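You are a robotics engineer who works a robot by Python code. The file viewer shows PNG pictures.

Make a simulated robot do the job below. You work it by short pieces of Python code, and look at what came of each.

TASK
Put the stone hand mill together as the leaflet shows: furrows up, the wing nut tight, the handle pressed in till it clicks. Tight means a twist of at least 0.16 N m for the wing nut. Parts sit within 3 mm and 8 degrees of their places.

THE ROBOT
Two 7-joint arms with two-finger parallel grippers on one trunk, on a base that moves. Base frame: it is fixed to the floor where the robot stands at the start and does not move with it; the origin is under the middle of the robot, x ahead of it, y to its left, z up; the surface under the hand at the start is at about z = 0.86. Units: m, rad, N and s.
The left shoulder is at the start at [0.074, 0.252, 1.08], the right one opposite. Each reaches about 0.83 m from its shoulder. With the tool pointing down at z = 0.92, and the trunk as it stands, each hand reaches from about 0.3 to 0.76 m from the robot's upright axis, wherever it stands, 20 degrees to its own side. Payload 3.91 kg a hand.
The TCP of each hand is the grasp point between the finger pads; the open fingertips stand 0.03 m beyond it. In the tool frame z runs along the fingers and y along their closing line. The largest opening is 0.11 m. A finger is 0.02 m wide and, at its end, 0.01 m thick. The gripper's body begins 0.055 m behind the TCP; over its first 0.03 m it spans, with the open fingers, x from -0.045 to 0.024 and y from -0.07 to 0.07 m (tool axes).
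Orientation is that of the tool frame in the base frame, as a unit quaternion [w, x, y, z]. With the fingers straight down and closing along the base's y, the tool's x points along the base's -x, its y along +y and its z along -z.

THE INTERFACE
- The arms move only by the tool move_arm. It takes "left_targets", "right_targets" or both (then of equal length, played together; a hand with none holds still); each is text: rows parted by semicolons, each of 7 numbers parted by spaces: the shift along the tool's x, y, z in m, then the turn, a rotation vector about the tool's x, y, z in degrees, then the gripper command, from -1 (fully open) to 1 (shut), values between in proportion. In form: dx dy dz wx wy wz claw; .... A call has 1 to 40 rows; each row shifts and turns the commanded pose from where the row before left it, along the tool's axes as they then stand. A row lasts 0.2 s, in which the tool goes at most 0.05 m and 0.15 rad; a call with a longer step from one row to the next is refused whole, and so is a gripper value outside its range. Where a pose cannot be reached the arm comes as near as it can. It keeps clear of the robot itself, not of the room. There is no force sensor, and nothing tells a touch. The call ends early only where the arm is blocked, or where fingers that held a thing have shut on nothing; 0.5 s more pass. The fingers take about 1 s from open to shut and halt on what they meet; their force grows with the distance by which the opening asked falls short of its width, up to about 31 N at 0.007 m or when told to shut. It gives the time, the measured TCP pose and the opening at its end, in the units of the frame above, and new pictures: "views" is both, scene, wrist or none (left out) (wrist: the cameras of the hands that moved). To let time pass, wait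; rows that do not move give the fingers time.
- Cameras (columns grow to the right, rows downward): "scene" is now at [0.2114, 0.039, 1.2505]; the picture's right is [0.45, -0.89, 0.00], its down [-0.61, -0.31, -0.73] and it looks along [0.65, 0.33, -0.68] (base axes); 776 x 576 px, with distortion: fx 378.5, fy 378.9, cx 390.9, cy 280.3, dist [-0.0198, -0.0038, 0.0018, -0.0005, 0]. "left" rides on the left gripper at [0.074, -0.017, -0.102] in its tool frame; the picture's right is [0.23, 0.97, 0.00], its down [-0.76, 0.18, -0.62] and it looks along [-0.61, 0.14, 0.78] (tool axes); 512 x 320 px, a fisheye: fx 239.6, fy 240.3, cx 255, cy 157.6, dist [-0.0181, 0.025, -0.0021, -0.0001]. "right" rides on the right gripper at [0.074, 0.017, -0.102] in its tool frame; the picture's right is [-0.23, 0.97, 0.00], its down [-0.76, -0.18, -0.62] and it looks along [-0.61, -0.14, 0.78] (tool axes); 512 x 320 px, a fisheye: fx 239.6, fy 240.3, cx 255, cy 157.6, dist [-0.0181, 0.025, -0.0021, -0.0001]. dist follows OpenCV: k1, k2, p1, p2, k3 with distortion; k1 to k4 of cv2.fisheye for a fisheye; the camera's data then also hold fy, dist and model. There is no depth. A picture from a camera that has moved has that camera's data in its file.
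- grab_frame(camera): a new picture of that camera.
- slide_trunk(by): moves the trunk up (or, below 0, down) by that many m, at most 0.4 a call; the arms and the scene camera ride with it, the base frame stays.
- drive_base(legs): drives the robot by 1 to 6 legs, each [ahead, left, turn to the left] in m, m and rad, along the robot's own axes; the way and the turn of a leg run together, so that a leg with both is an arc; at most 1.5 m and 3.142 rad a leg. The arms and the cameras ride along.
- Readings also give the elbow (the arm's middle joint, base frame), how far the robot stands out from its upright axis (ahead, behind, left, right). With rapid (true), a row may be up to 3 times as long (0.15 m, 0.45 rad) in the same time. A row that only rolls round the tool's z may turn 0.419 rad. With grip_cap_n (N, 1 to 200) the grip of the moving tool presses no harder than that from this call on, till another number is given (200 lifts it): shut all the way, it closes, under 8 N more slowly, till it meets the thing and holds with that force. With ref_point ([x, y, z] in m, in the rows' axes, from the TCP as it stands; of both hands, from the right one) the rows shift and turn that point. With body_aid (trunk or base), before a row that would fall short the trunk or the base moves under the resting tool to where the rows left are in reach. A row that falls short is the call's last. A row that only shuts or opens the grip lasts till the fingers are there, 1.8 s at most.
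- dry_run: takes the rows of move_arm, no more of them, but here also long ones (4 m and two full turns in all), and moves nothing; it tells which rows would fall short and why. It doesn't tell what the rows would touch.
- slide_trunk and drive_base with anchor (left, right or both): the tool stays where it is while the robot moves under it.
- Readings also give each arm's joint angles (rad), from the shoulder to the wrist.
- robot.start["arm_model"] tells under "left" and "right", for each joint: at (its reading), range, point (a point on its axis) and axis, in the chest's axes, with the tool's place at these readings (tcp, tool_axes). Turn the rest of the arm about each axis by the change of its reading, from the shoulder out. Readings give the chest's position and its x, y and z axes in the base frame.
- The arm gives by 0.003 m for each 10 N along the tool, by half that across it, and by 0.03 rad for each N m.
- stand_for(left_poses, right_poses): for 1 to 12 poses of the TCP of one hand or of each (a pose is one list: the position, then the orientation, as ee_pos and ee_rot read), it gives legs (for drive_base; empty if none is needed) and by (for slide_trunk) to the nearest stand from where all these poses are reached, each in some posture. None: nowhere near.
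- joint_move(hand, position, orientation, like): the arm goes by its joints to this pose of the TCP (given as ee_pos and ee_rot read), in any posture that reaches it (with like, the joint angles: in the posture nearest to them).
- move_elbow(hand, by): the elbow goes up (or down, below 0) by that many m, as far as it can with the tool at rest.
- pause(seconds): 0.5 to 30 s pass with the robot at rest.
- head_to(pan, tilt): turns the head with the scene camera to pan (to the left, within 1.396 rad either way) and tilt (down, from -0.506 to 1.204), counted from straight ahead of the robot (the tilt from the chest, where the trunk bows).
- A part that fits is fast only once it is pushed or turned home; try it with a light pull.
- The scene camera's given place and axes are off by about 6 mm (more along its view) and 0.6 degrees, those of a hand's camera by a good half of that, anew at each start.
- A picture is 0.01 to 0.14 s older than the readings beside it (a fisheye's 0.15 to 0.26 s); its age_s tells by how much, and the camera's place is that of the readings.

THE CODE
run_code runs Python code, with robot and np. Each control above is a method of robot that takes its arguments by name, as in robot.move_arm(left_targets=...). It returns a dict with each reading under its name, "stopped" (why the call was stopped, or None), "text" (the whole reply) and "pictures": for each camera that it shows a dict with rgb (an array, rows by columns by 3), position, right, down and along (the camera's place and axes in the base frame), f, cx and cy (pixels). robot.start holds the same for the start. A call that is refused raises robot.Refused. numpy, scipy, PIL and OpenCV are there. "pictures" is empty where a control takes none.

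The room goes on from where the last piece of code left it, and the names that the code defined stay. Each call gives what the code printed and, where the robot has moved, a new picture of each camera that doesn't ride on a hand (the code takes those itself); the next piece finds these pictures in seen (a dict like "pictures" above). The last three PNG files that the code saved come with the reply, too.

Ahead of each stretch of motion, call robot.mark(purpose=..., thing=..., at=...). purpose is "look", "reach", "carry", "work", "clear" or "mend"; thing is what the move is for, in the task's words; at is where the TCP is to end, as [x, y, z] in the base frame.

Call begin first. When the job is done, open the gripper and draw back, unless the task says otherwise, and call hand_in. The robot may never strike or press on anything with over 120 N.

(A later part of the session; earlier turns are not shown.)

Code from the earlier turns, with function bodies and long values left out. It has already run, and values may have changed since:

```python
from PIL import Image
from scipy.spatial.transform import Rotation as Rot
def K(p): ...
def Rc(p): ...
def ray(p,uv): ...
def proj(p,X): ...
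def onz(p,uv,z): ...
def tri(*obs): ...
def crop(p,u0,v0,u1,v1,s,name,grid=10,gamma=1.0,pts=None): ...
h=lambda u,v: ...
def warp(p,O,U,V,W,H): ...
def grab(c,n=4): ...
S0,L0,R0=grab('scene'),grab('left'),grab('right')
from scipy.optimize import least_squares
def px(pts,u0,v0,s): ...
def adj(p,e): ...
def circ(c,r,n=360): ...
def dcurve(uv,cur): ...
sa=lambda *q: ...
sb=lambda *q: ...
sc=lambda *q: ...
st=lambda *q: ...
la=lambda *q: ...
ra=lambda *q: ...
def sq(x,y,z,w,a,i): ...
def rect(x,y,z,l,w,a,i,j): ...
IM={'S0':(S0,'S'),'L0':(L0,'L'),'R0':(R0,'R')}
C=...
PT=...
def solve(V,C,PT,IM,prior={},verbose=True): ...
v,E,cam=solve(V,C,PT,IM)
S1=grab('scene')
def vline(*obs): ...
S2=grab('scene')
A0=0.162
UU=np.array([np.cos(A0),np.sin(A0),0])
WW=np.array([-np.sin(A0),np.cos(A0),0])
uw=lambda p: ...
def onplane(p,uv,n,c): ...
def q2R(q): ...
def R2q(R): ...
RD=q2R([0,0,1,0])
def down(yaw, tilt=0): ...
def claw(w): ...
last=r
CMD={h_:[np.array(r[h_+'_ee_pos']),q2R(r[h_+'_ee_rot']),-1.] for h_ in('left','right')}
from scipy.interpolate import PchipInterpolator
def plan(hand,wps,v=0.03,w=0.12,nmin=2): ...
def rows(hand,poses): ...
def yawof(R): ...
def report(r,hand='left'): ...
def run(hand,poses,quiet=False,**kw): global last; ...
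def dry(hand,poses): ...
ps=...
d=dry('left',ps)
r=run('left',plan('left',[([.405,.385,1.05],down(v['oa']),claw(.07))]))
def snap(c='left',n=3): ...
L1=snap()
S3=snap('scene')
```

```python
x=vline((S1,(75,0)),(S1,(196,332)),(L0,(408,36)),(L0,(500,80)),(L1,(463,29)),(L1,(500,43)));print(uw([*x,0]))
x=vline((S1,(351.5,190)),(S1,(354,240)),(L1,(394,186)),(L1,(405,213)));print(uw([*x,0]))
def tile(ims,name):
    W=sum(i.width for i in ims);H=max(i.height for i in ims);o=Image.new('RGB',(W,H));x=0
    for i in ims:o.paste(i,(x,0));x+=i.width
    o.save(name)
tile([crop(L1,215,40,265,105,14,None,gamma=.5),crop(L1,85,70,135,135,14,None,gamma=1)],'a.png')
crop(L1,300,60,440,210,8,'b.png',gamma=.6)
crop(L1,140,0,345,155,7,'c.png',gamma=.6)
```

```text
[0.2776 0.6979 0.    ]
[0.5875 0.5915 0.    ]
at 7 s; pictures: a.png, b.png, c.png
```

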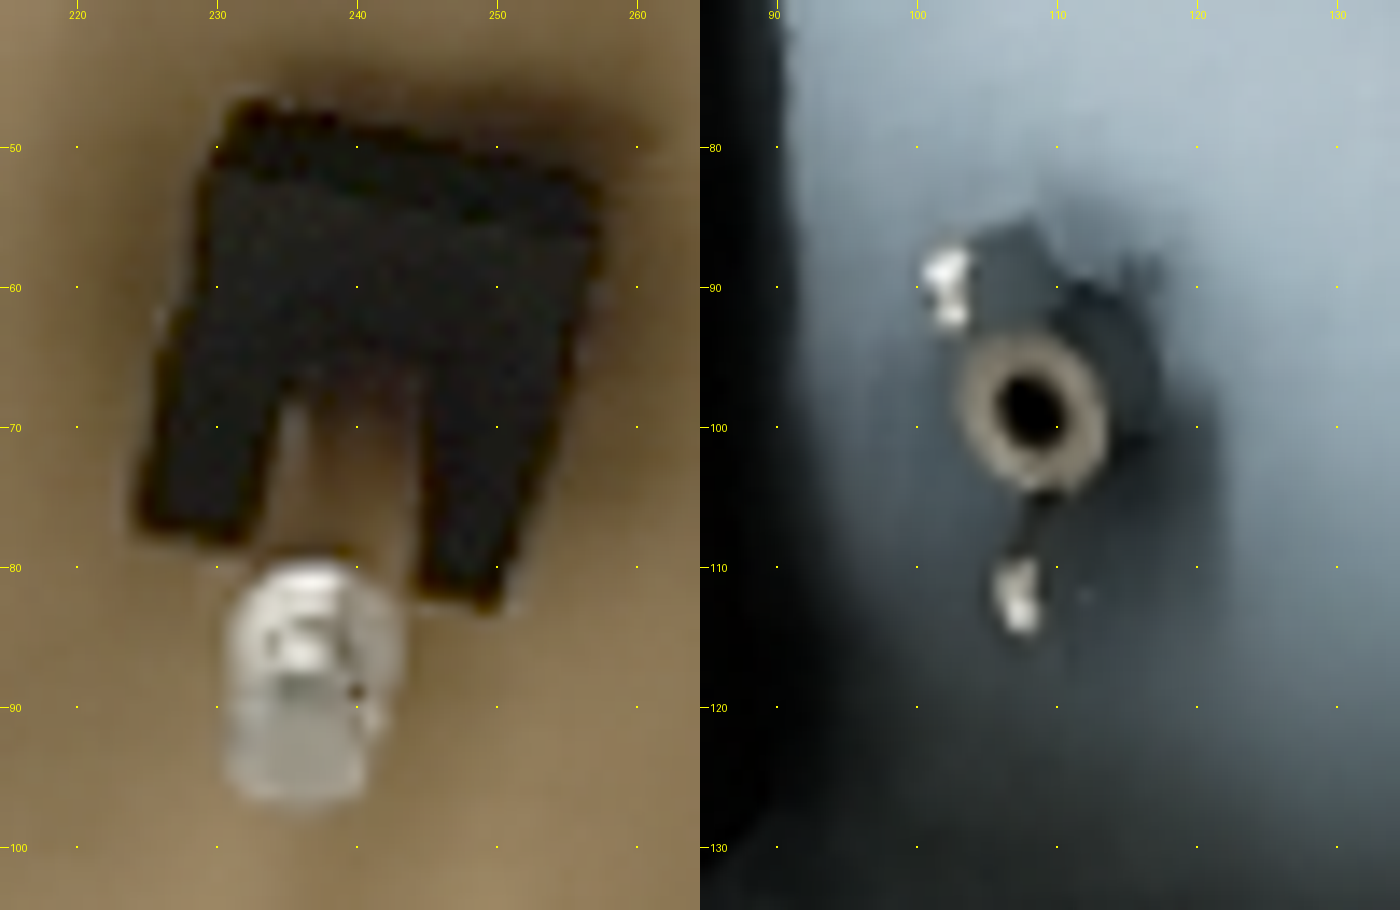

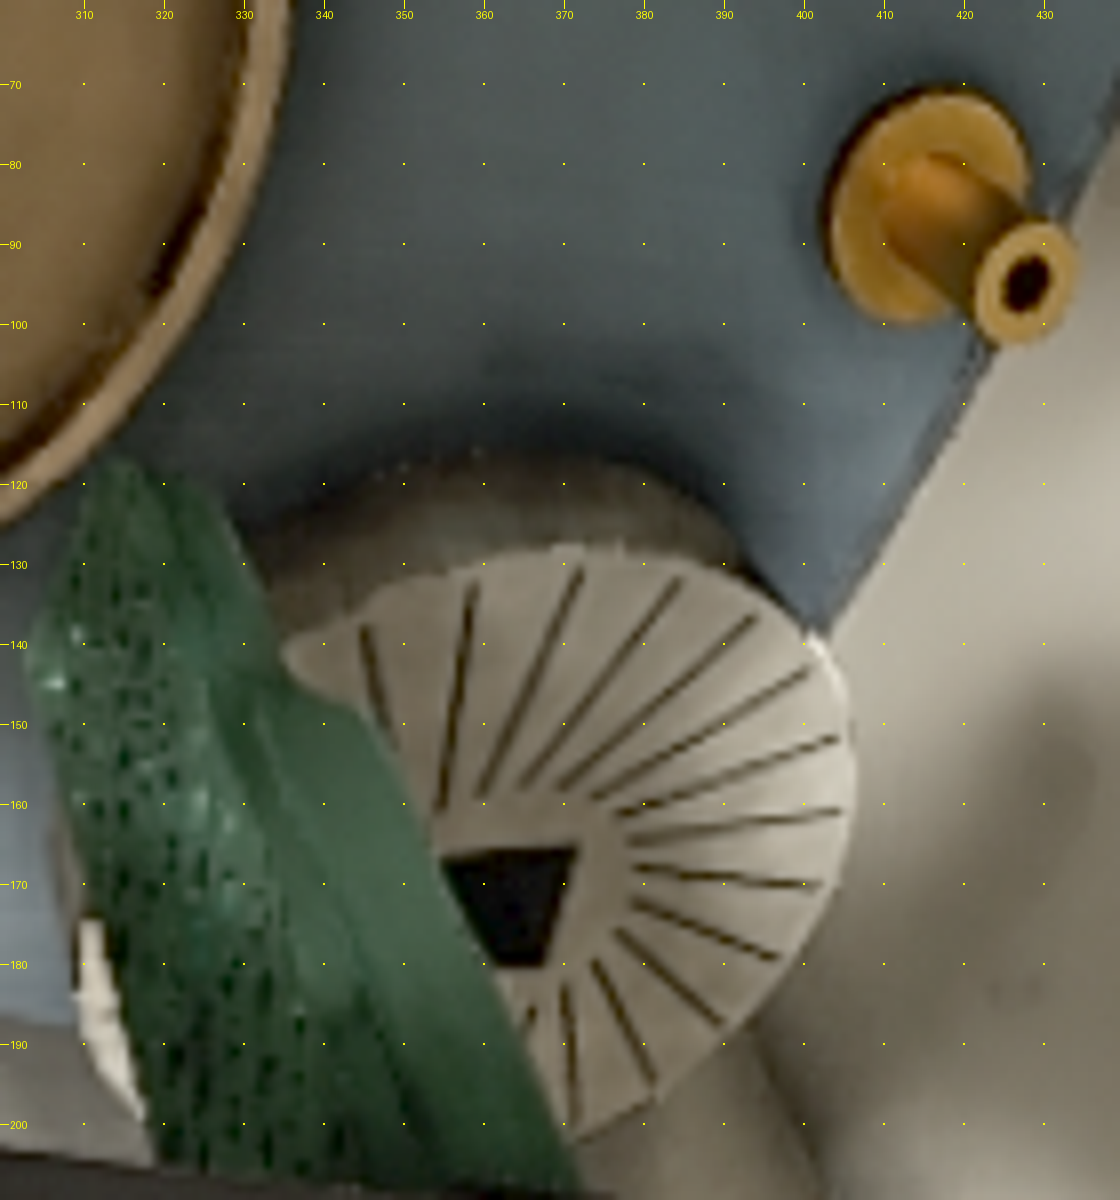

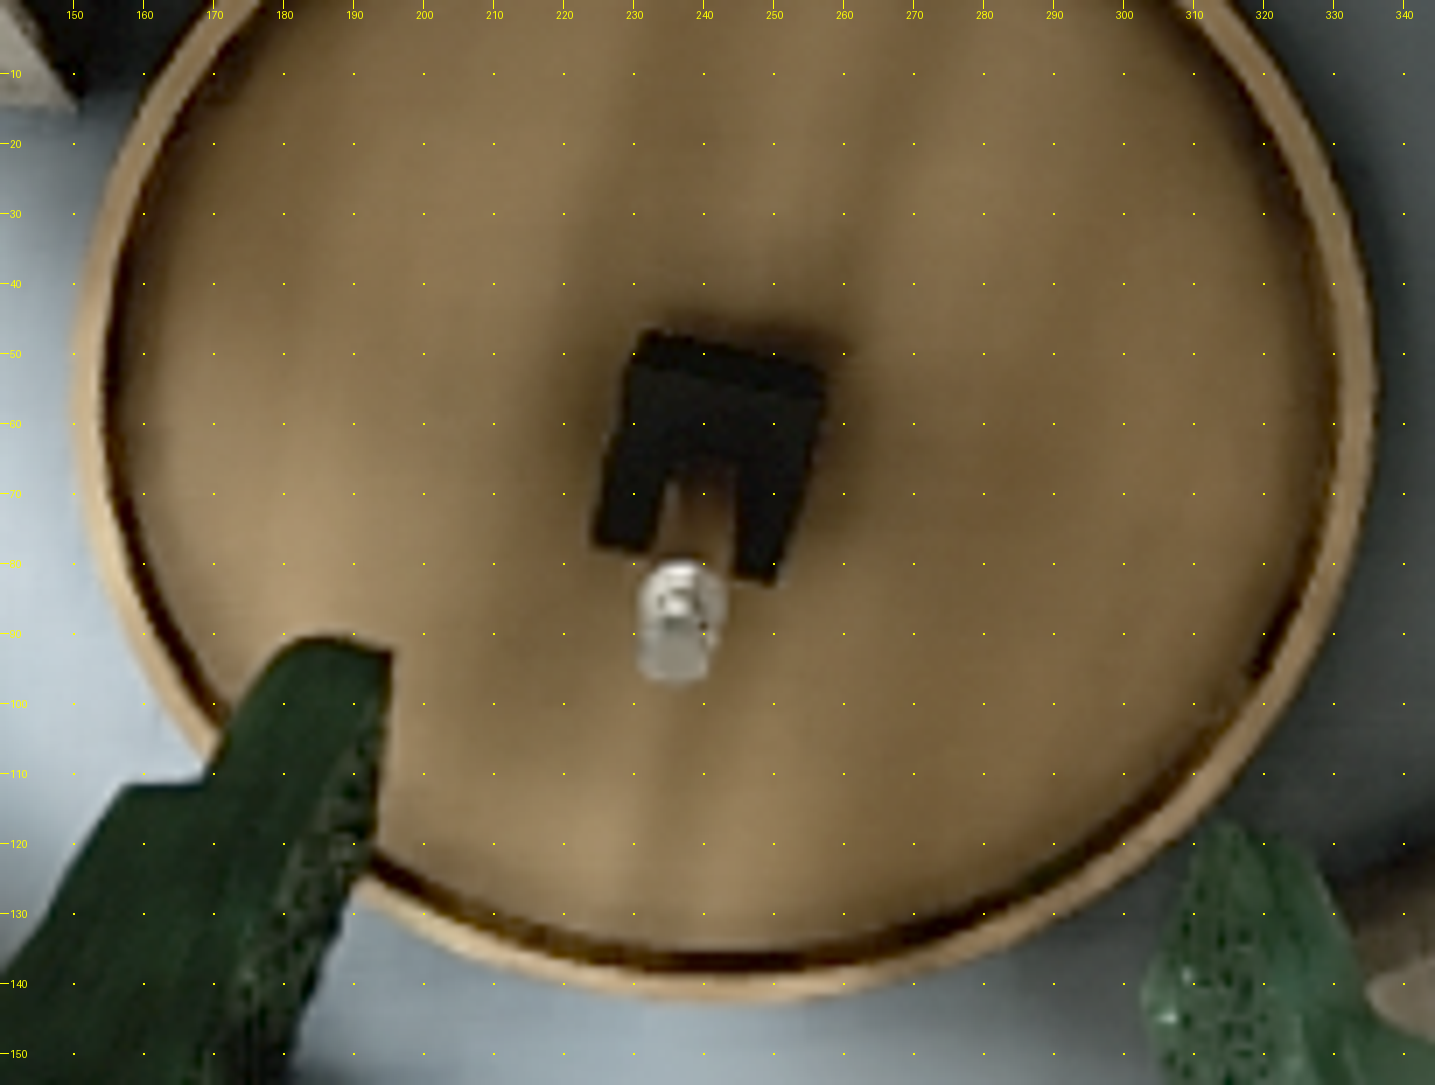

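```python
L0['tcp']=np.array([0.2796,0.33,1.2211]);L0['R']=q2R([0,0.001,1,0]);L0['w']=.1098
T=lambda p,x:p['tcp']+p['R'].apply(np.array(x,float))
IM.update(L1=(L1,'L'),S3=(S3,'S'))
a1=lambda *q:px(q,215,40,14);b1=lambda *q:px(q,300,60,8);c1=lambda *q:px(q,140,0,7);c3=lambda *q:px(q,340,200,6)
C+=[('L1',lambda v:([v['tx'],v['ty'],v['tz']],v['tr']),c1((215,5),(125,160),(72,380),(100,590),(190,750),(400,910),(560,975),(730,1003),(900,982),(1100,897),(1260,742),(1350,560),(1377,380),(1335,170),(1240,10))),
('L1',lambda v:([v['bx'],v['by'],v['bz']],v['br']),b1((300,637),(450,570),(580,545),(720,565),(825,645),(856,780),(815,925),(745,1020),(655,1103),(585,1138),(95,1070),(78,980))),
('L1',lambda v:([v['bx'],v['by'],v['zt']],v['br']),b1((330,490),(440,455),(560,452),(660,480))),
('L1',lambda v:([v['ux'],v['uy'],v['uz']],v['ur']),b1((975,300),(995,245),(1040,220),(1079,265),(1060,320),(1015,346))),
('L1',lambda v:([v['ux'],v['uy'],v['zt']+.003],v['uf']),b1((832,225),(865,135),(945,92),(1005,120),(1029,180),(905,325),(850,290))),
]
PT+=[('L1',lambda v:[sq(v['tx'],v['ty'],v['oz'],v['ow'],v['oa'],i) for i in (3,0,2,1)]+[sq(v['tx'],v['ty'],v['fz'],v['ow'],v['oa'],i) for i in (2,1)],a1((128,535),(500,613),(205,165),(603,238),(232,97),(606,182))),
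('L1',lambda v:[[v['tx'],v['ty'],v['sz']],[v['tx'],v['ty'],v['shz']]],a1((298,742),(316,645))),
('L1',lambda v:[[v['nx'],v['ny'],v['nz']]],px([(1032-700,412)],85,70,14)),
('L1',lambda v:[sq(v['bx'],v['by'],v['bz'],v['hw'],v['ha'],i) for i in (1,0)],b1((580,845),(542,967))),
('L1',lambda v:T(L1,[[v['fx'],-.0356,.03],[v['fx'],.0356,.03],[-v['fx'],-.0356,.03],[-v['fx'],.0356,.03]]),c1((392,652),(1212,820),(378,825),(1142,990))),
('L0',lambda v:T(L0,[[v['fx'],-.0549,.03],[v['fx'],.0549,.03]]),np.array([h(331,175),h(679,250)])),
('S3',lambda v:T(S3,[[v['fx'],-.0356-.009,.03],[v['fx'],-.0356,.03],[-v['fx'],-.0356-.009,.03]]),c3((430,685),(396,668),(497,647))),
('S3',lambda v:[[v['tx'],v['ty'],v['sz']],sq(v['tx'],v['ty'],v['fz'],v['ow'],v['oa'],2),sq(v['tx'],v['ty'],v['oz'],v['ow'],v['oa'],1),sq(v['tx'],v['ty'],v['oz'],v['ow'],v['oa'],3)],c3((342,750),(342,1132),(248,992),(430,985))),
]
v['fx']=.009
v,E,cam=solve(v,C,PT,IM)
```

```text
zt=0.8713(1.1), bx=0.4840(0.8), by=0.5922(1.1), bz=0.9028(1.1), br=0.0798(0.3), hw=0.0307(0.6), ha=0.4931(18.5), tx=0.4107(0.4), ty=0.3740(0.3), tz=0.8958(0.8), tr=0.1038(0.3), sz=0.9793(0.7), shz=0.9644(0.9), ow=0.0287(0.3), oa=0.1687(9.5), oz=0.9119(0.8), fz=0.8882(0.9), rx=0.5587(3.2), ry=-0.0643(1.5), rz=0.9294(3.3), rb=0.8951(3.6), rr=0.0797(0.8), er=0.0274(0.3), yz=0.9366(3.2), yl=0.0988(1.2), yw=0.0237(0.5), ya=0.1362(5.2), kx=0.5629(4.1), ky=-0.1185(2.4), kz=0.9486(3.9), kr=0.0135(0.3), ki=0.0090(0.3), ux=0.3336(0.6), uy=0.6009(1.1), uz=0.9052(1.1), ur=0.0112(0.2), uf=0.0223(0.2), hx=0.5719(1.1), hy=0.3281(0.8), hz=0.9603(1.2), nx=0.5176(1.0), ny=0.2195(0.7), nz=0.8819(1.3), fx=0.0088(0.2)
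{'S': array([-0.0028, -0.0018, -0.0021, -0.001 ,  0.0063,  0.0044]), 'L': array([-0.0007,  0.003 ,  0.0073,  0.0018,  0.0061, -0.0013]), 'R': array([ 0.0008,  0.003 ,  0.0018, -0.0034,  0.0016,  0.0028])}
[0.43, 0.2, 0.4, 0.5, 0.48, 0.54, 0.51, 0.49, 0.09, 0.64, 0.55, 0.31, 0.29, 0.26, 0.35, 0.29, 0.74, 0.38, 0.17, 0.17, 0.26, 0.31, 0.13, 0.29, 0.33, 0.1, 0.21, 0.43, 0.32, 0.29, 0.22, 0.48, 0.42, 0.18, 0.12, 0.27, 0.71, 0.28, 0.58, 0.4]
at 7 s; pictures: none, as the robot has not moved
```

```python
AM=robot.start['arm_model']
def fk(hand,q,cp=None,ca=None):
    m=AM[hand];pts=np.array(m['point']+[m['tcp']],float);ax=np.array(m['axis'],float);Rt=np.array(m['tool_axes']).T
    for i in range(7):
        R=Rot.from_rotvec(ax[i]/np.linalg.norm(ax[i])*(q[i]-m['at'][i])).as_matrix()
        pts[i+1:]=(pts[i+1:]-pts[i])@R.T+pts[i];ax[i+1:]=ax[i+1:]@R.T;Rt=R@Rt
    Cx=np.array(last['chest axes'] if ca is None else ca).T;cp=np.array(last['chest position'] if cp is None else cp)
    return pts@Cx.T+cp,Rot.from_matrix(Cx@Rt),ax@Cx.T
def ik(hand,q,p,R,cp=None,ca=None):
    rg=np.array(AM[hand]['range']);q0=np.clip(np.array(q,float),rg[:,0]+1e-4,rg[:,1]-1e-4)
    def f(x):
        P_,R_,_=fk(hand,x,cp,ca);return np.r_[(P_[-1]-p)*10,(R_*R.inv()).as_rotvec()*2,(x-q0)*.02]
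    s=least_squares(f,q0,bounds=rg.T);return s.x,np.linalg.norm(s.fun[:6])
def sim(hand,poses,q=None,step=2,cp=None,ca=None):
    q=last[hand+'_joint angles'] if q is None else q
    for i,(p,R,g) in enumerate(poses):
        q,e=ik(hand,q,p,R,cp,ca);P_=fk(hand,q,cp,ca)[0]
        if i%step==0 or i==len(poses)-1: print(i,q.round(2),'e%.3f'%e,'elbow',uw(P_[3]).round(3),'wrist',uw(P_[5]).round(3))
    return q
print(fk('left',last['left_joint angles'])[0])
ps=plan('left',[([.465,.54,1.01],down(.42),claw(.01)),([v['bx'],v['by'],.958],down(v['ha']),1)])
sim('left',ps)
```

```text
[[0.0753 0.1816 1.0796]
 [0.0753 0.2516 1.0796]
 [0.0872 0.3413 1.1216]
 [0.1437 0.5443 1.2255]
 [0.2387 0.5078 1.2394]
 [0.4074 0.3845 1.2389]
 [0.4072 0.3845 1.1839]
 [0.4067 0.3845 1.0489]]
0 [ 0.28  2.01  0.52  2.01 -1.09  1.58 -2.35] e0.000 elbow [0.228 0.517 1.222] wrist [0.466 0.321 1.24 ]
2 [ 0.26  1.97  0.48  1.88 -1.15  1.61 -2.43] e0.000 elbow [0.228 0.522 1.21 ] wrist [0.492 0.364 1.235]
4 [ 0.21  1.96  0.45  1.72 -1.2   1.6  -2.51] e0.000 elbow [0.233 0.524 1.2  ] wrist [0.519 0.412 1.221]
6 [ 0.13  1.96  0.43  1.57 -1.22  1.56 -2.58] e0.000 elbow [0.243 0.522 1.195] wrist [0.544 0.454 1.202]
8 [ 0.    1.97  0.42  1.42 -1.21  1.48 -2.65] e0.000 elbow [0.258 0.519 1.186] wrist [0.565 0.491 1.169]
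10 [-0.07  1.98  0.43  1.36 -1.2   1.43 -2.69] e0.000 elbow [0.266 0.516 1.18 ] wrist [0.573 0.506 1.148]
at 7 s; pictures: none, as the robot has not moved
```

```python
robot.mark(purpose='reach',thing='bed stone',at=[v['bx'],v['by'],.915])
r=run('left',ps)
L2=snap();S4=snap('scene')
cl=adj(L2,E['L'])
crop(L2,0,0,512,320,3,'a.png',grid=20,gamma=.6)
crop(L2,205,45,305,135,12,'b.png',grid=10,gamma=.6,pts=proj(cl,[sq(v['bx'],v['by'],v['bz'],v['hw'],v['ha'],i) for i in range(4)]))
crop(S4,290,190,420,330,8,'c.png',grid=10,gamma=.6)
```

```text
t 9.0 stop None pos [0.4829 0.593  0.9567] err mm [-1.0593  0.8296 -1.3   ] roterr deg [-0.14  0.08 -0.12] w 0.0
   q [-0.07, 1.981, 0.414, 1.349, -1.187, 1.422, -2.697] elbow uw [0.2648 0.516  1.1818] chest [0.0581, -0.0003, 1.0899] out [0.531, 0.308, 0.655, 0.325]
at 9 s; pictures: scene, a.png, b.png, c.png
```

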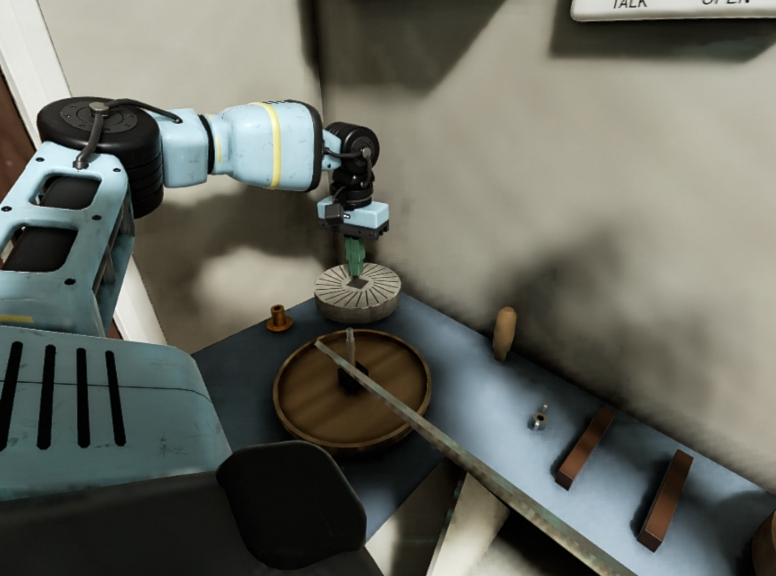

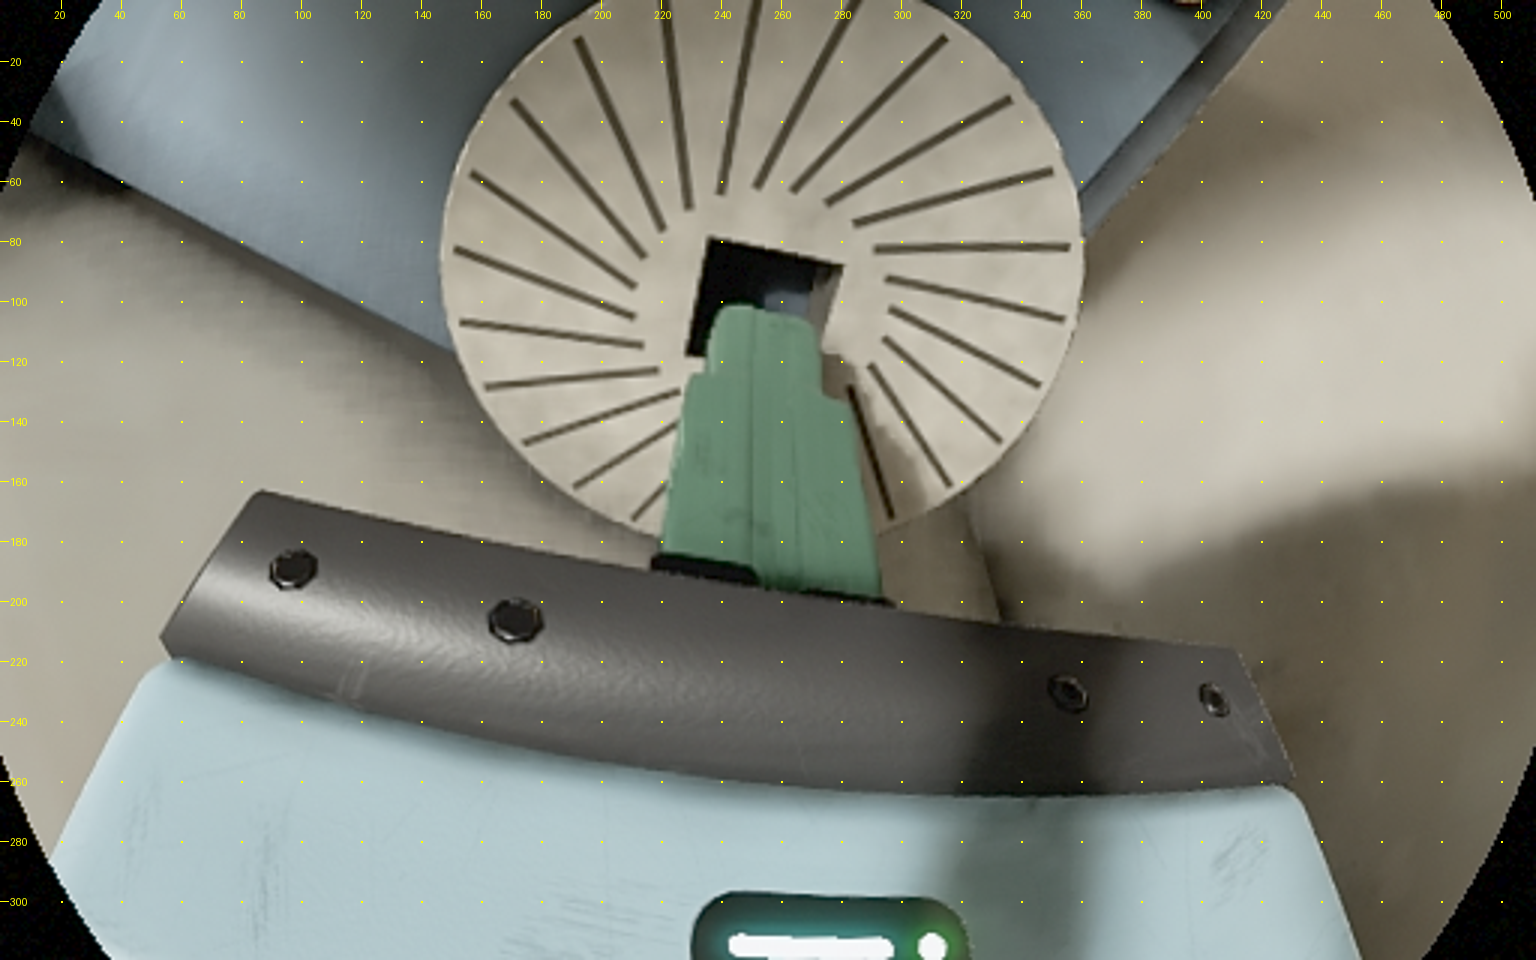

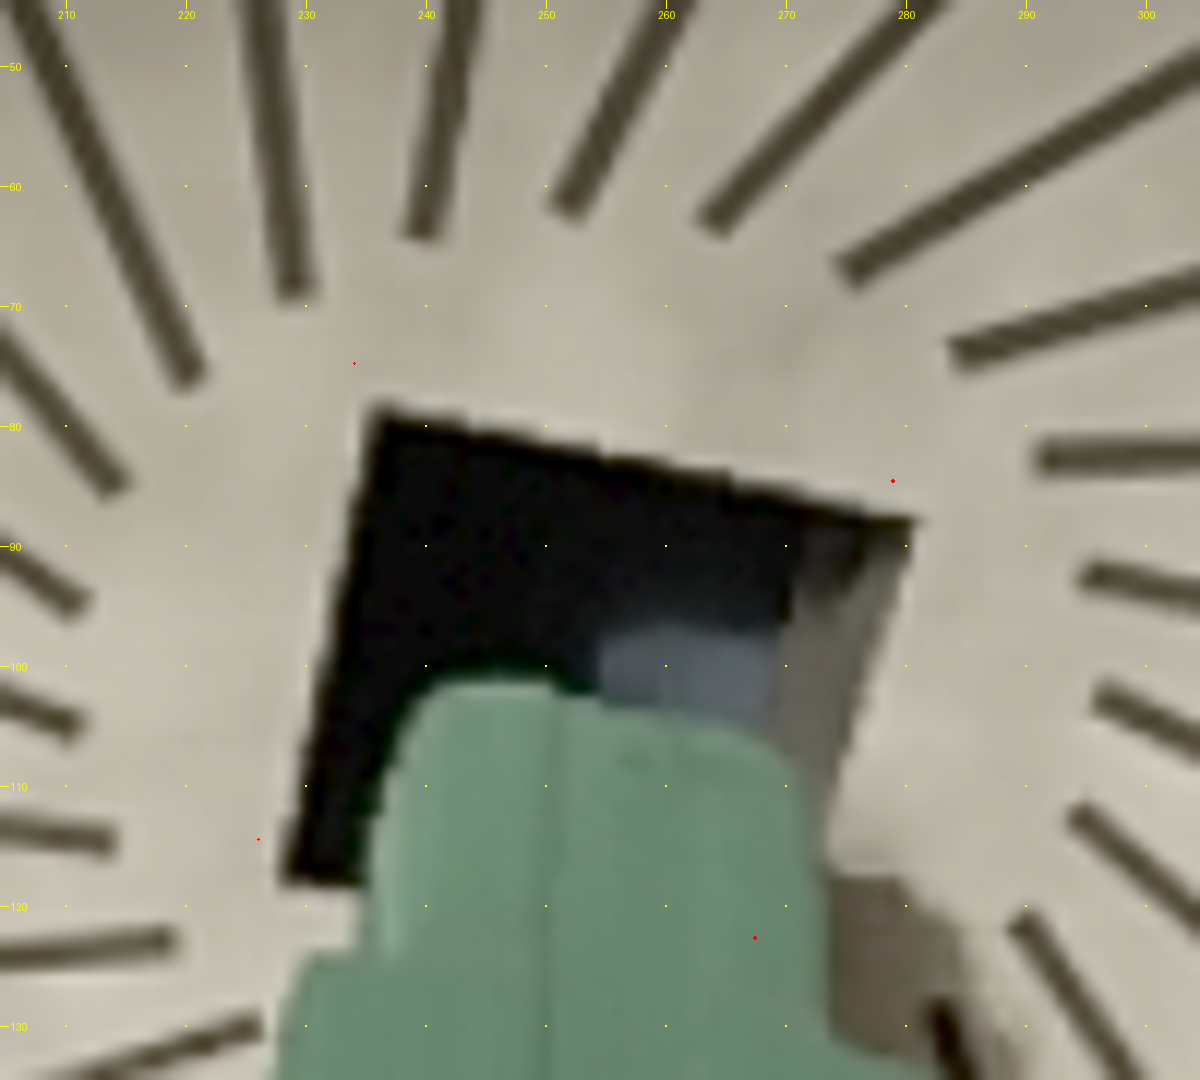

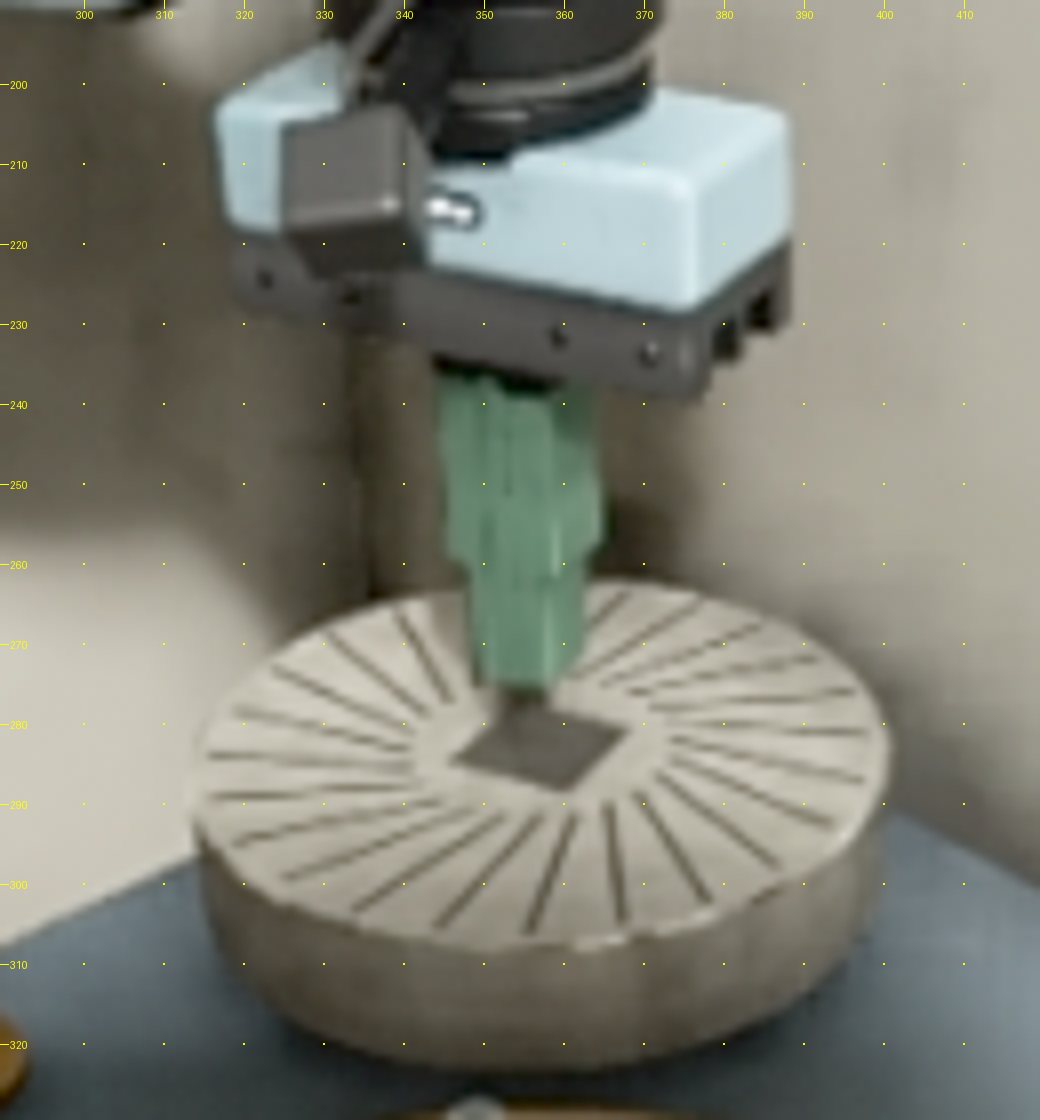

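```python
S4b=snap('scene')
d=np.abs(S4b['rgb'].astype(int)-S3['rgb']).max(2);Image.fromarray(np.clip(d*3,0,255).astype(np.uint8)).save('a.png')
print('still now?',np.abs(S4b['rgb'].astype(int)-S4['rgb'])[320:460,260:440].mean())
crop(S4b,260,295,440,465,8,'b.png',gamma=.5)
cs=adj(S4,E['S'])
print(onz(cs,(396.5,324.5),v['sz']),onz(cs,(349.5,328.5),v['sz']))
```

```text
still now? 0.4829232804232804
[0.4101 0.3742 0.9793] [0.359  0.4018 0.9793]
at 9 s; pictures: a.png, b.png
```

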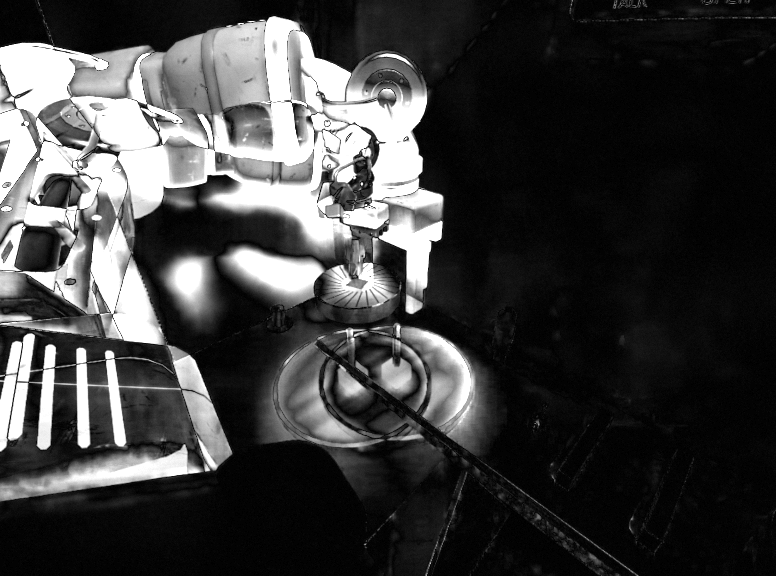

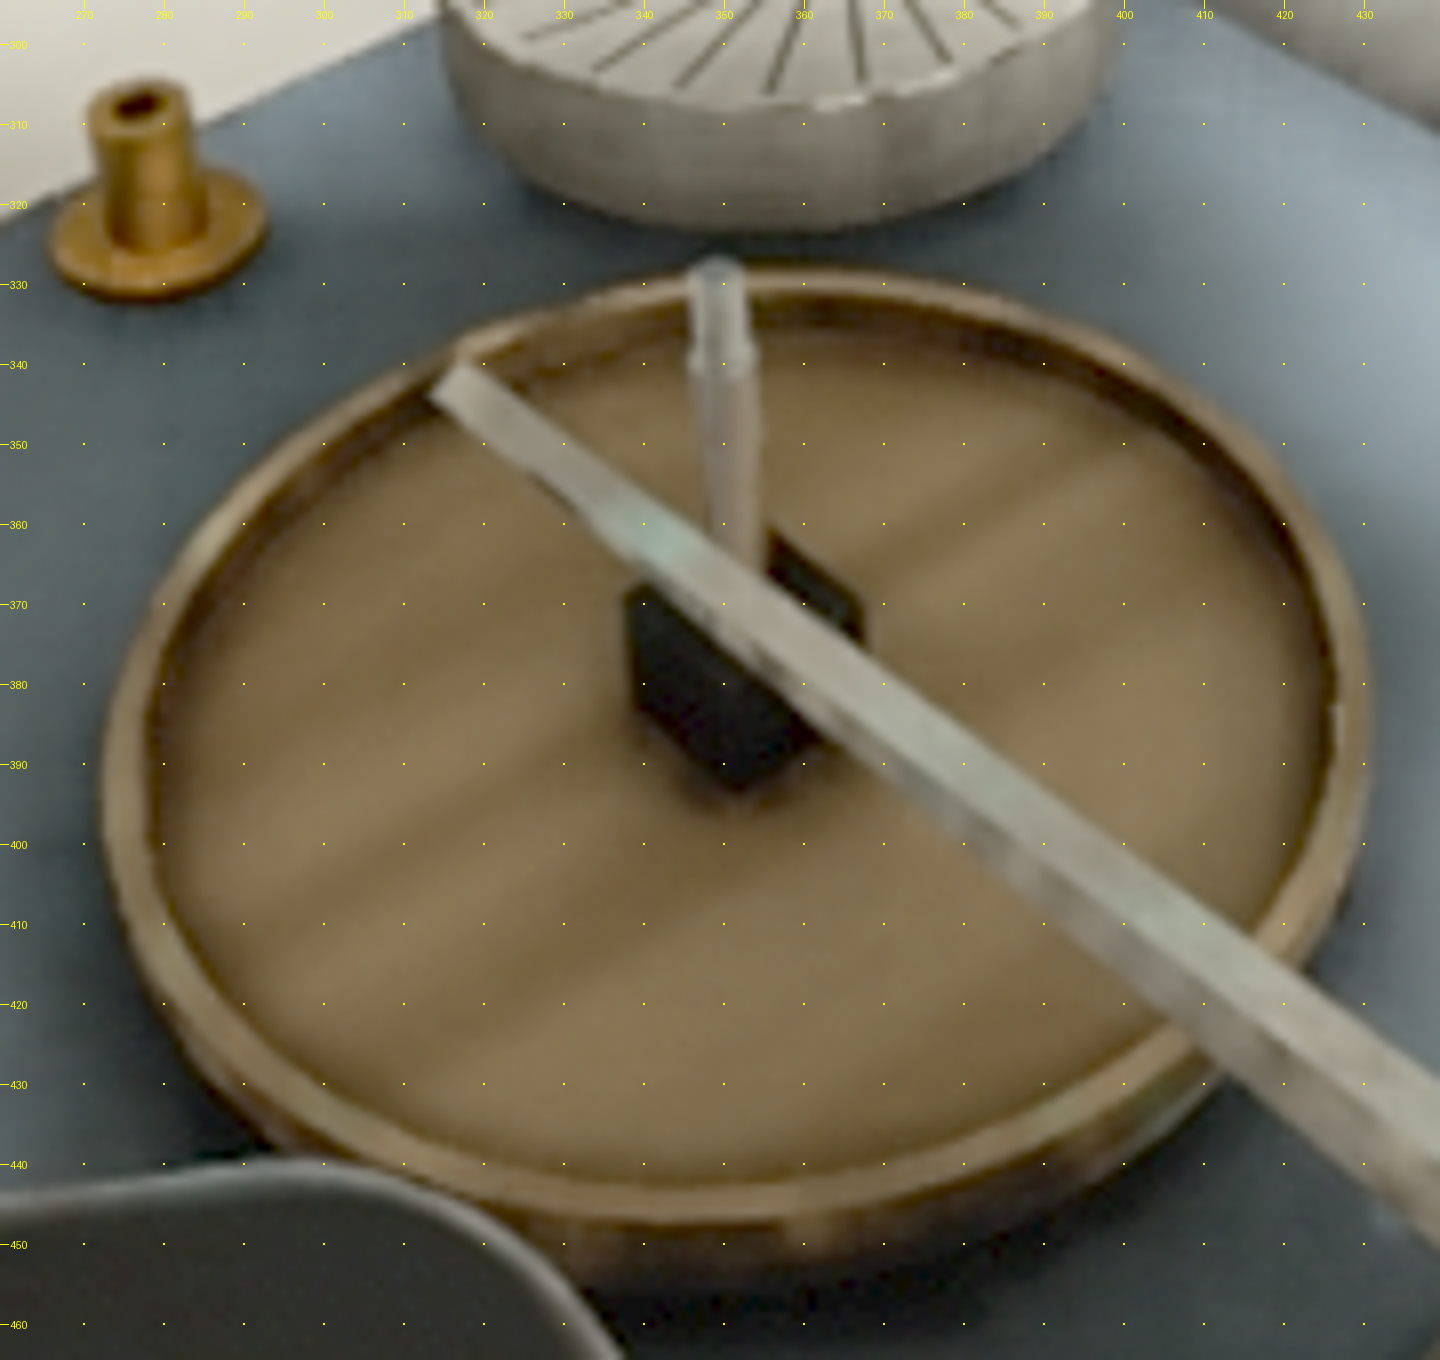

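```python
IM.update(L2=(L2,'L'))
a2=lambda *q:px(q,0,0,3);b2=lambda *q:px(q,205,45,12);c4=lambda *q:px(q,290,190,8);b4=lambda *q:px(q,260,295,8)
C+=[('L2',lambda v:([v['bx'],v['by'],v['bz']],v['br']),a2((441,270),(462,160),(520,62),(590,3),(950,5),(1020,72),(1070,170),(1084,260),(1066,365),(1020,440),(950,500),(885,532),(650,533),(560,486),(490,415),(455,350))),
('S3',lambda v:([v['bx'],v['by'],v['bz']],v['br']),c4((191,790),(230,695),(320,628),(440,590),(640,580),(780,618),(865,680),(891,750),(850,840),(740,908),(530,948),(330,918),(225,862))),
('S3',lambda v:([v['t2x'],v['t2y'],v['tz']],v['tr']),b4((102,790),(150,602),(270,460),(420,365),(600,290),(800,264),(1000,295),(1180,378),(1320,530),(1374,710),(1345,860),(1290,950),(1150,1085),(950,1178),(700,1223),(480,1200),(250,1085),(140,940))),
]
PT+=[('L2',lambda v:[sq(v['bx'],v['by'],v['bz'],v['hw'],v['ha'],i) for i in (2,1,3)],b2((367,402),(920,517),(277,886))),
('S3',lambda v:[sq(v['bx'],v['by'],v['bz'],v['hw'],v['ha'],i) for i in (1,2,3)],c4((450,762),(565,794),(630,730))),
('L2',lambda v:T(L2,[[v['fx'],0,.03]]),b2((590,697))),
('S3',lambda v:T(S4,[[v['fx'],0,.03]]),c4((517,688))),
('S3',lambda v:[[v['t2x'],v['t2y'],v['sz']],[v['t2x'],v['t2y'],v['shz']]]+[sq(v['t2x'],v['t2y'],v['fz'],v['ow'],v['o2a'],i) for i in (2,1)]+[sq(v['t2x'],v['t2y'],v['oz'],v['ow'],v['o2a'],i) for i in (1,3)],b4((718,272),(723,355),(738,797),(633,707),(622,596),(862,603))),
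]
v.update(t2x=.359,t2y=.402,o2a=.17)
v,E,cam=solve(v,C,PT,IM)
```

```text
zt=0.8691(0.8), bx=0.4846(0.5), by=0.5958(0.5), bz=0.9008(0.7), br=0.0805(0.2), hw=0.0315(0.3), ha=0.5074(10.9), tx=0.4109(0.4), ty=0.3746(0.3), tz=0.8952(0.7), tr=0.1043(0.2), sz=0.9789(0.7), shz=0.9635(0.8), ow=0.0287(0.2), oa=0.1718(9.5), oz=0.9110(0.7), fz=0.8870(0.8), rx=0.5588(3.2), ry=-0.0641(1.4), rz=0.9304(3.2), rb=0.8962(3.5), rr=0.0795(0.8), er=0.0273(0.3), yz=0.9376(3.1), yl=0.0986(1.2), yw=0.0237(0.5), ya=0.1392(5.0), kx=0.5629(4.1), ky=-0.1181(2.2), kz=0.9497(3.8), kr=0.0134(0.3), ki=0.0090(0.3), ux=0.3329(0.5), uy=0.6037(0.7), uz=0.9034(0.8), ur=0.0113(0.2), uf=0.0225(0.2), hx=0.5736(1.0), hy=0.3297(0.7), hz=0.9589(1.1), nx=0.5184(1.0), ny=0.2198(0.6), nz=0.8813(1.3), fx=0.0089(0.2), t2x=0.3585(0.5), t2y=0.4016(0.5), o2a=0.1459(22.6)
{'S': array([-0.0013, -0.0021, -0.0023, -0.0017,  0.0031,  0.0025]), 'L': array([-0.0006,  0.003 ,  0.0064,  0.0009,  0.0086, -0.0027]), 'R': array([ 0.0007,  0.0034,  0.0019, -0.0037,  0.0021,  0.0025])}
[0.44, 0.21, 0.41, 0.39, 0.47, 0.52, 0.5, 0.49, 0.09, 0.64, 0.55, 0.31, 0.3, 0.26, 0.35, 0.31, 0.74, 0.49, 0.35, 0.15, 0.27, 0.87, 0.23, 0.46, 0.29, 0.2, 0.19, 0.37, 0.13, 0.2, 0.43, 0.28, 0.28, 0.22, 0.48, 0.48, 0.34, 0.05, 0.54, 0.99, 0.41, 0.58, 0.42, 0.8, 0.33, 1.42, 1.19, 0.36]
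at 9 s; pictures: none, as the robot has not moved
```

```python
tgt=np.array([v['bx']+.0007,v['by']-.0003,.9135])
robot.mark(purpose='reach',thing='bed stone',at=tgt.tolist())
ps=plan('left',[(tgt+[0,0,.025],down(v['ha']),1),(tgt,None,1)],v=.012)
r=run('left',ps)
def grip(g,n=1,hand='left',**kw): return run(hand,[(CMD[hand][0],CMD[hand][1],g)]*n,**kw)
if abs(r['left_ee_pos'][2]-tgt[2])<.003:
    r=grip(claw(.028),2)
L3=snap();S5=snap('scene')
crop(L3,0,0,512,320,3,'a.png',grid=20,gamma=.6)
crop(S5,290,190,420,330,8,'c.png',grid=10,gamma=.6)
```

```text
t 10.5 stop None pos [0.4845 0.5955 0.912 ] err mm [-0.8384  0.0117 -1.5   ] roterr deg [-0.11 -0.03 -0.  ] w 0.0
   q [-0.161, 1.969, 0.401, 1.36, -1.192, 1.318, -2.681] elbow uw [0.273  0.5132 1.1687] chest [0.0581, -0.0003, 1.0899] out [0.532, 0.308, 0.656, 0.325]
t 15.8 stop None pos [0.4858 0.5938 0.9127] err mm [ 0.4616 -1.6883 -0.8   ] roterr deg [-0.25  0.05 -0.25] w 0.0114
   q [-0.161, 1.97, 0.403, 1.361, -1.189, 1.316, -2.681] elbow uw [0.273  0.5132 1.1687] chest [0.0583, -0.0006, 1.0899] out [0.533, 0.308, 0.655, 0.325]
at 16 s; pictures: scene, a.png, c.png
```

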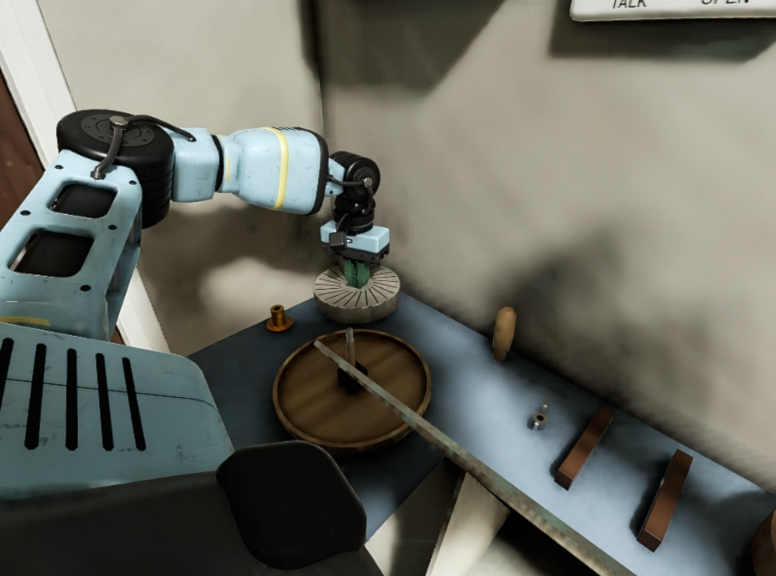

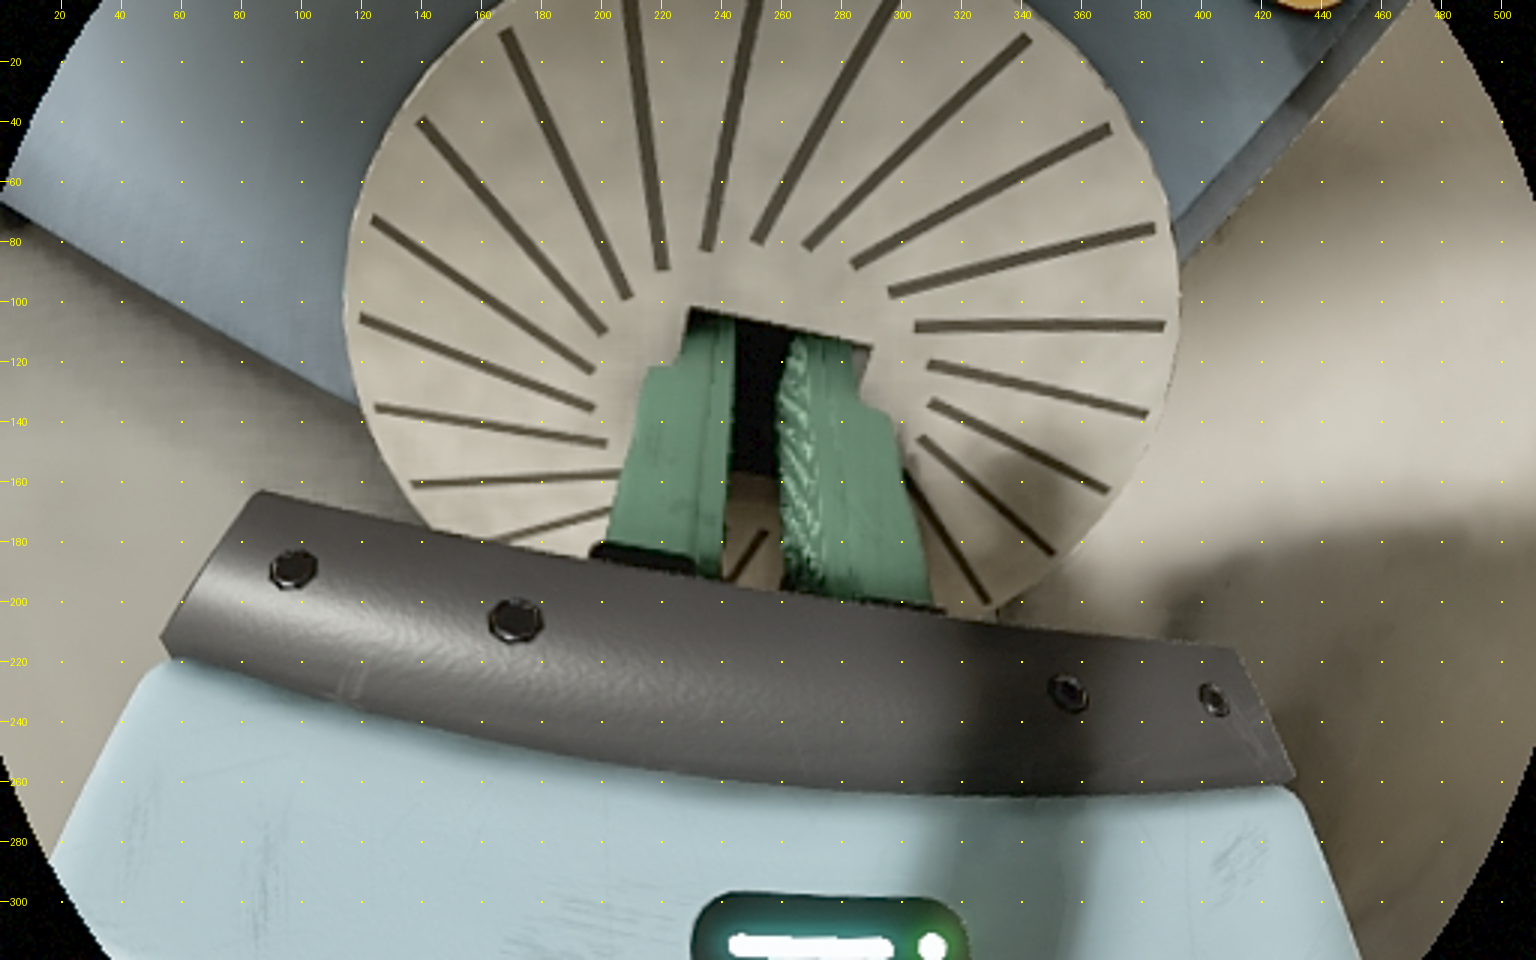

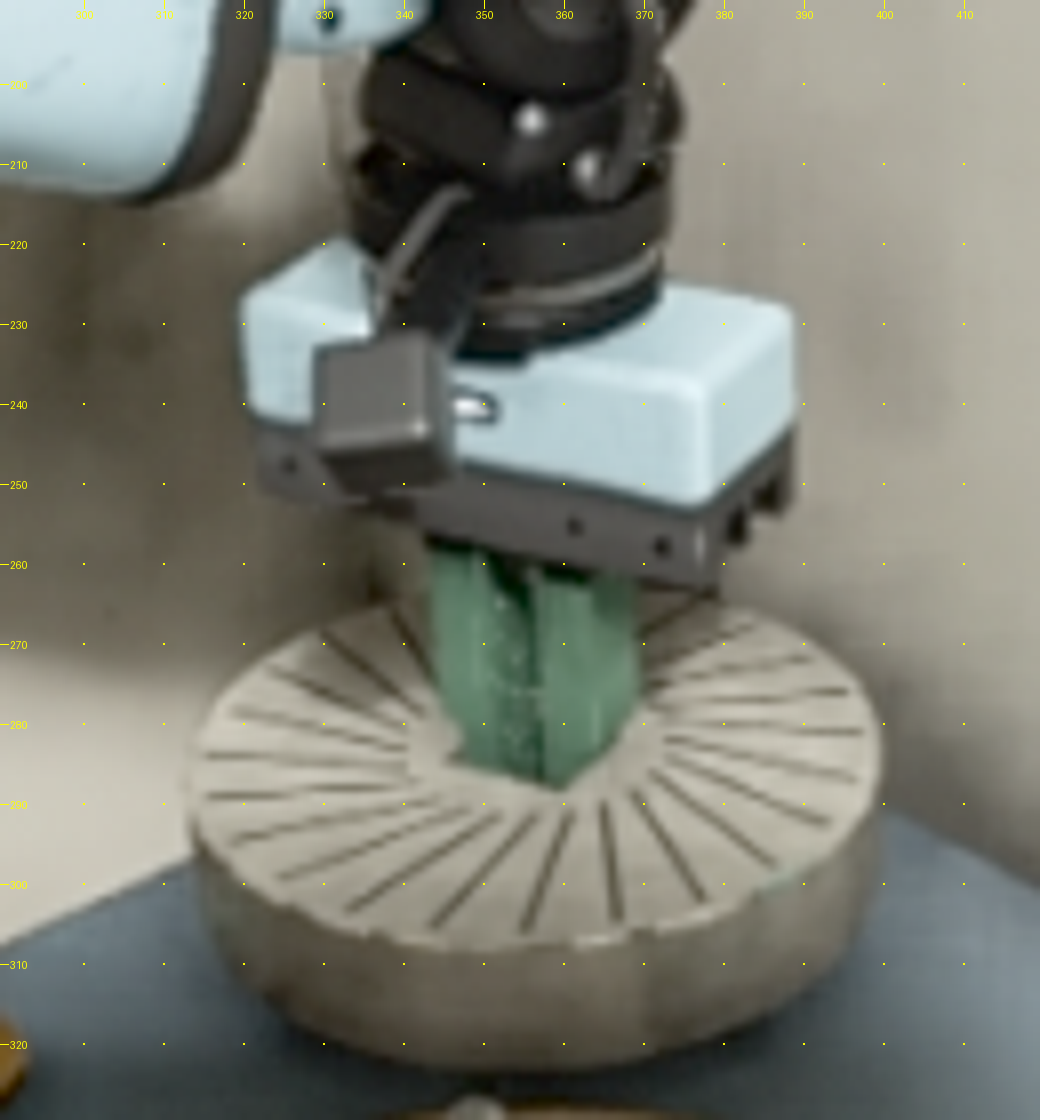

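```python
robot.mark(purpose='carry',thing='bed stone',at=[v['t2x'],v['t2y'],.943])
p0=CMD['left'][0].copy()
r=run('left',plan('left',[(p0+[0,0,.016]-.002*UU,None,None)],v=.006))
L4=snap();S6=snap('scene')
crop(L4,0,0,512,320,3,'a.png',grid=20,gamma=.6)
crop(S6,290,190,420,330,8,'c.png',grid=10,gamma=.6)
```

```text
t 17.2 stop None pos [0.482  0.5969 0.9231] err mm [-1.3646  1.7343 -6.4   ] roterr deg [-0.11 -0.03  0.11] w 0.0114
   q [-0.12, 1.965, 0.394, 1.367, -1.197, 1.347, -2.677] elbow uw [0.268  0.52   1.1707] chest [0.0584, 0.0015, 1.0903] out [0.531, 0.307, 0.658, 0.323]
at 17 s; pictures: scene, a.png, c.png
```

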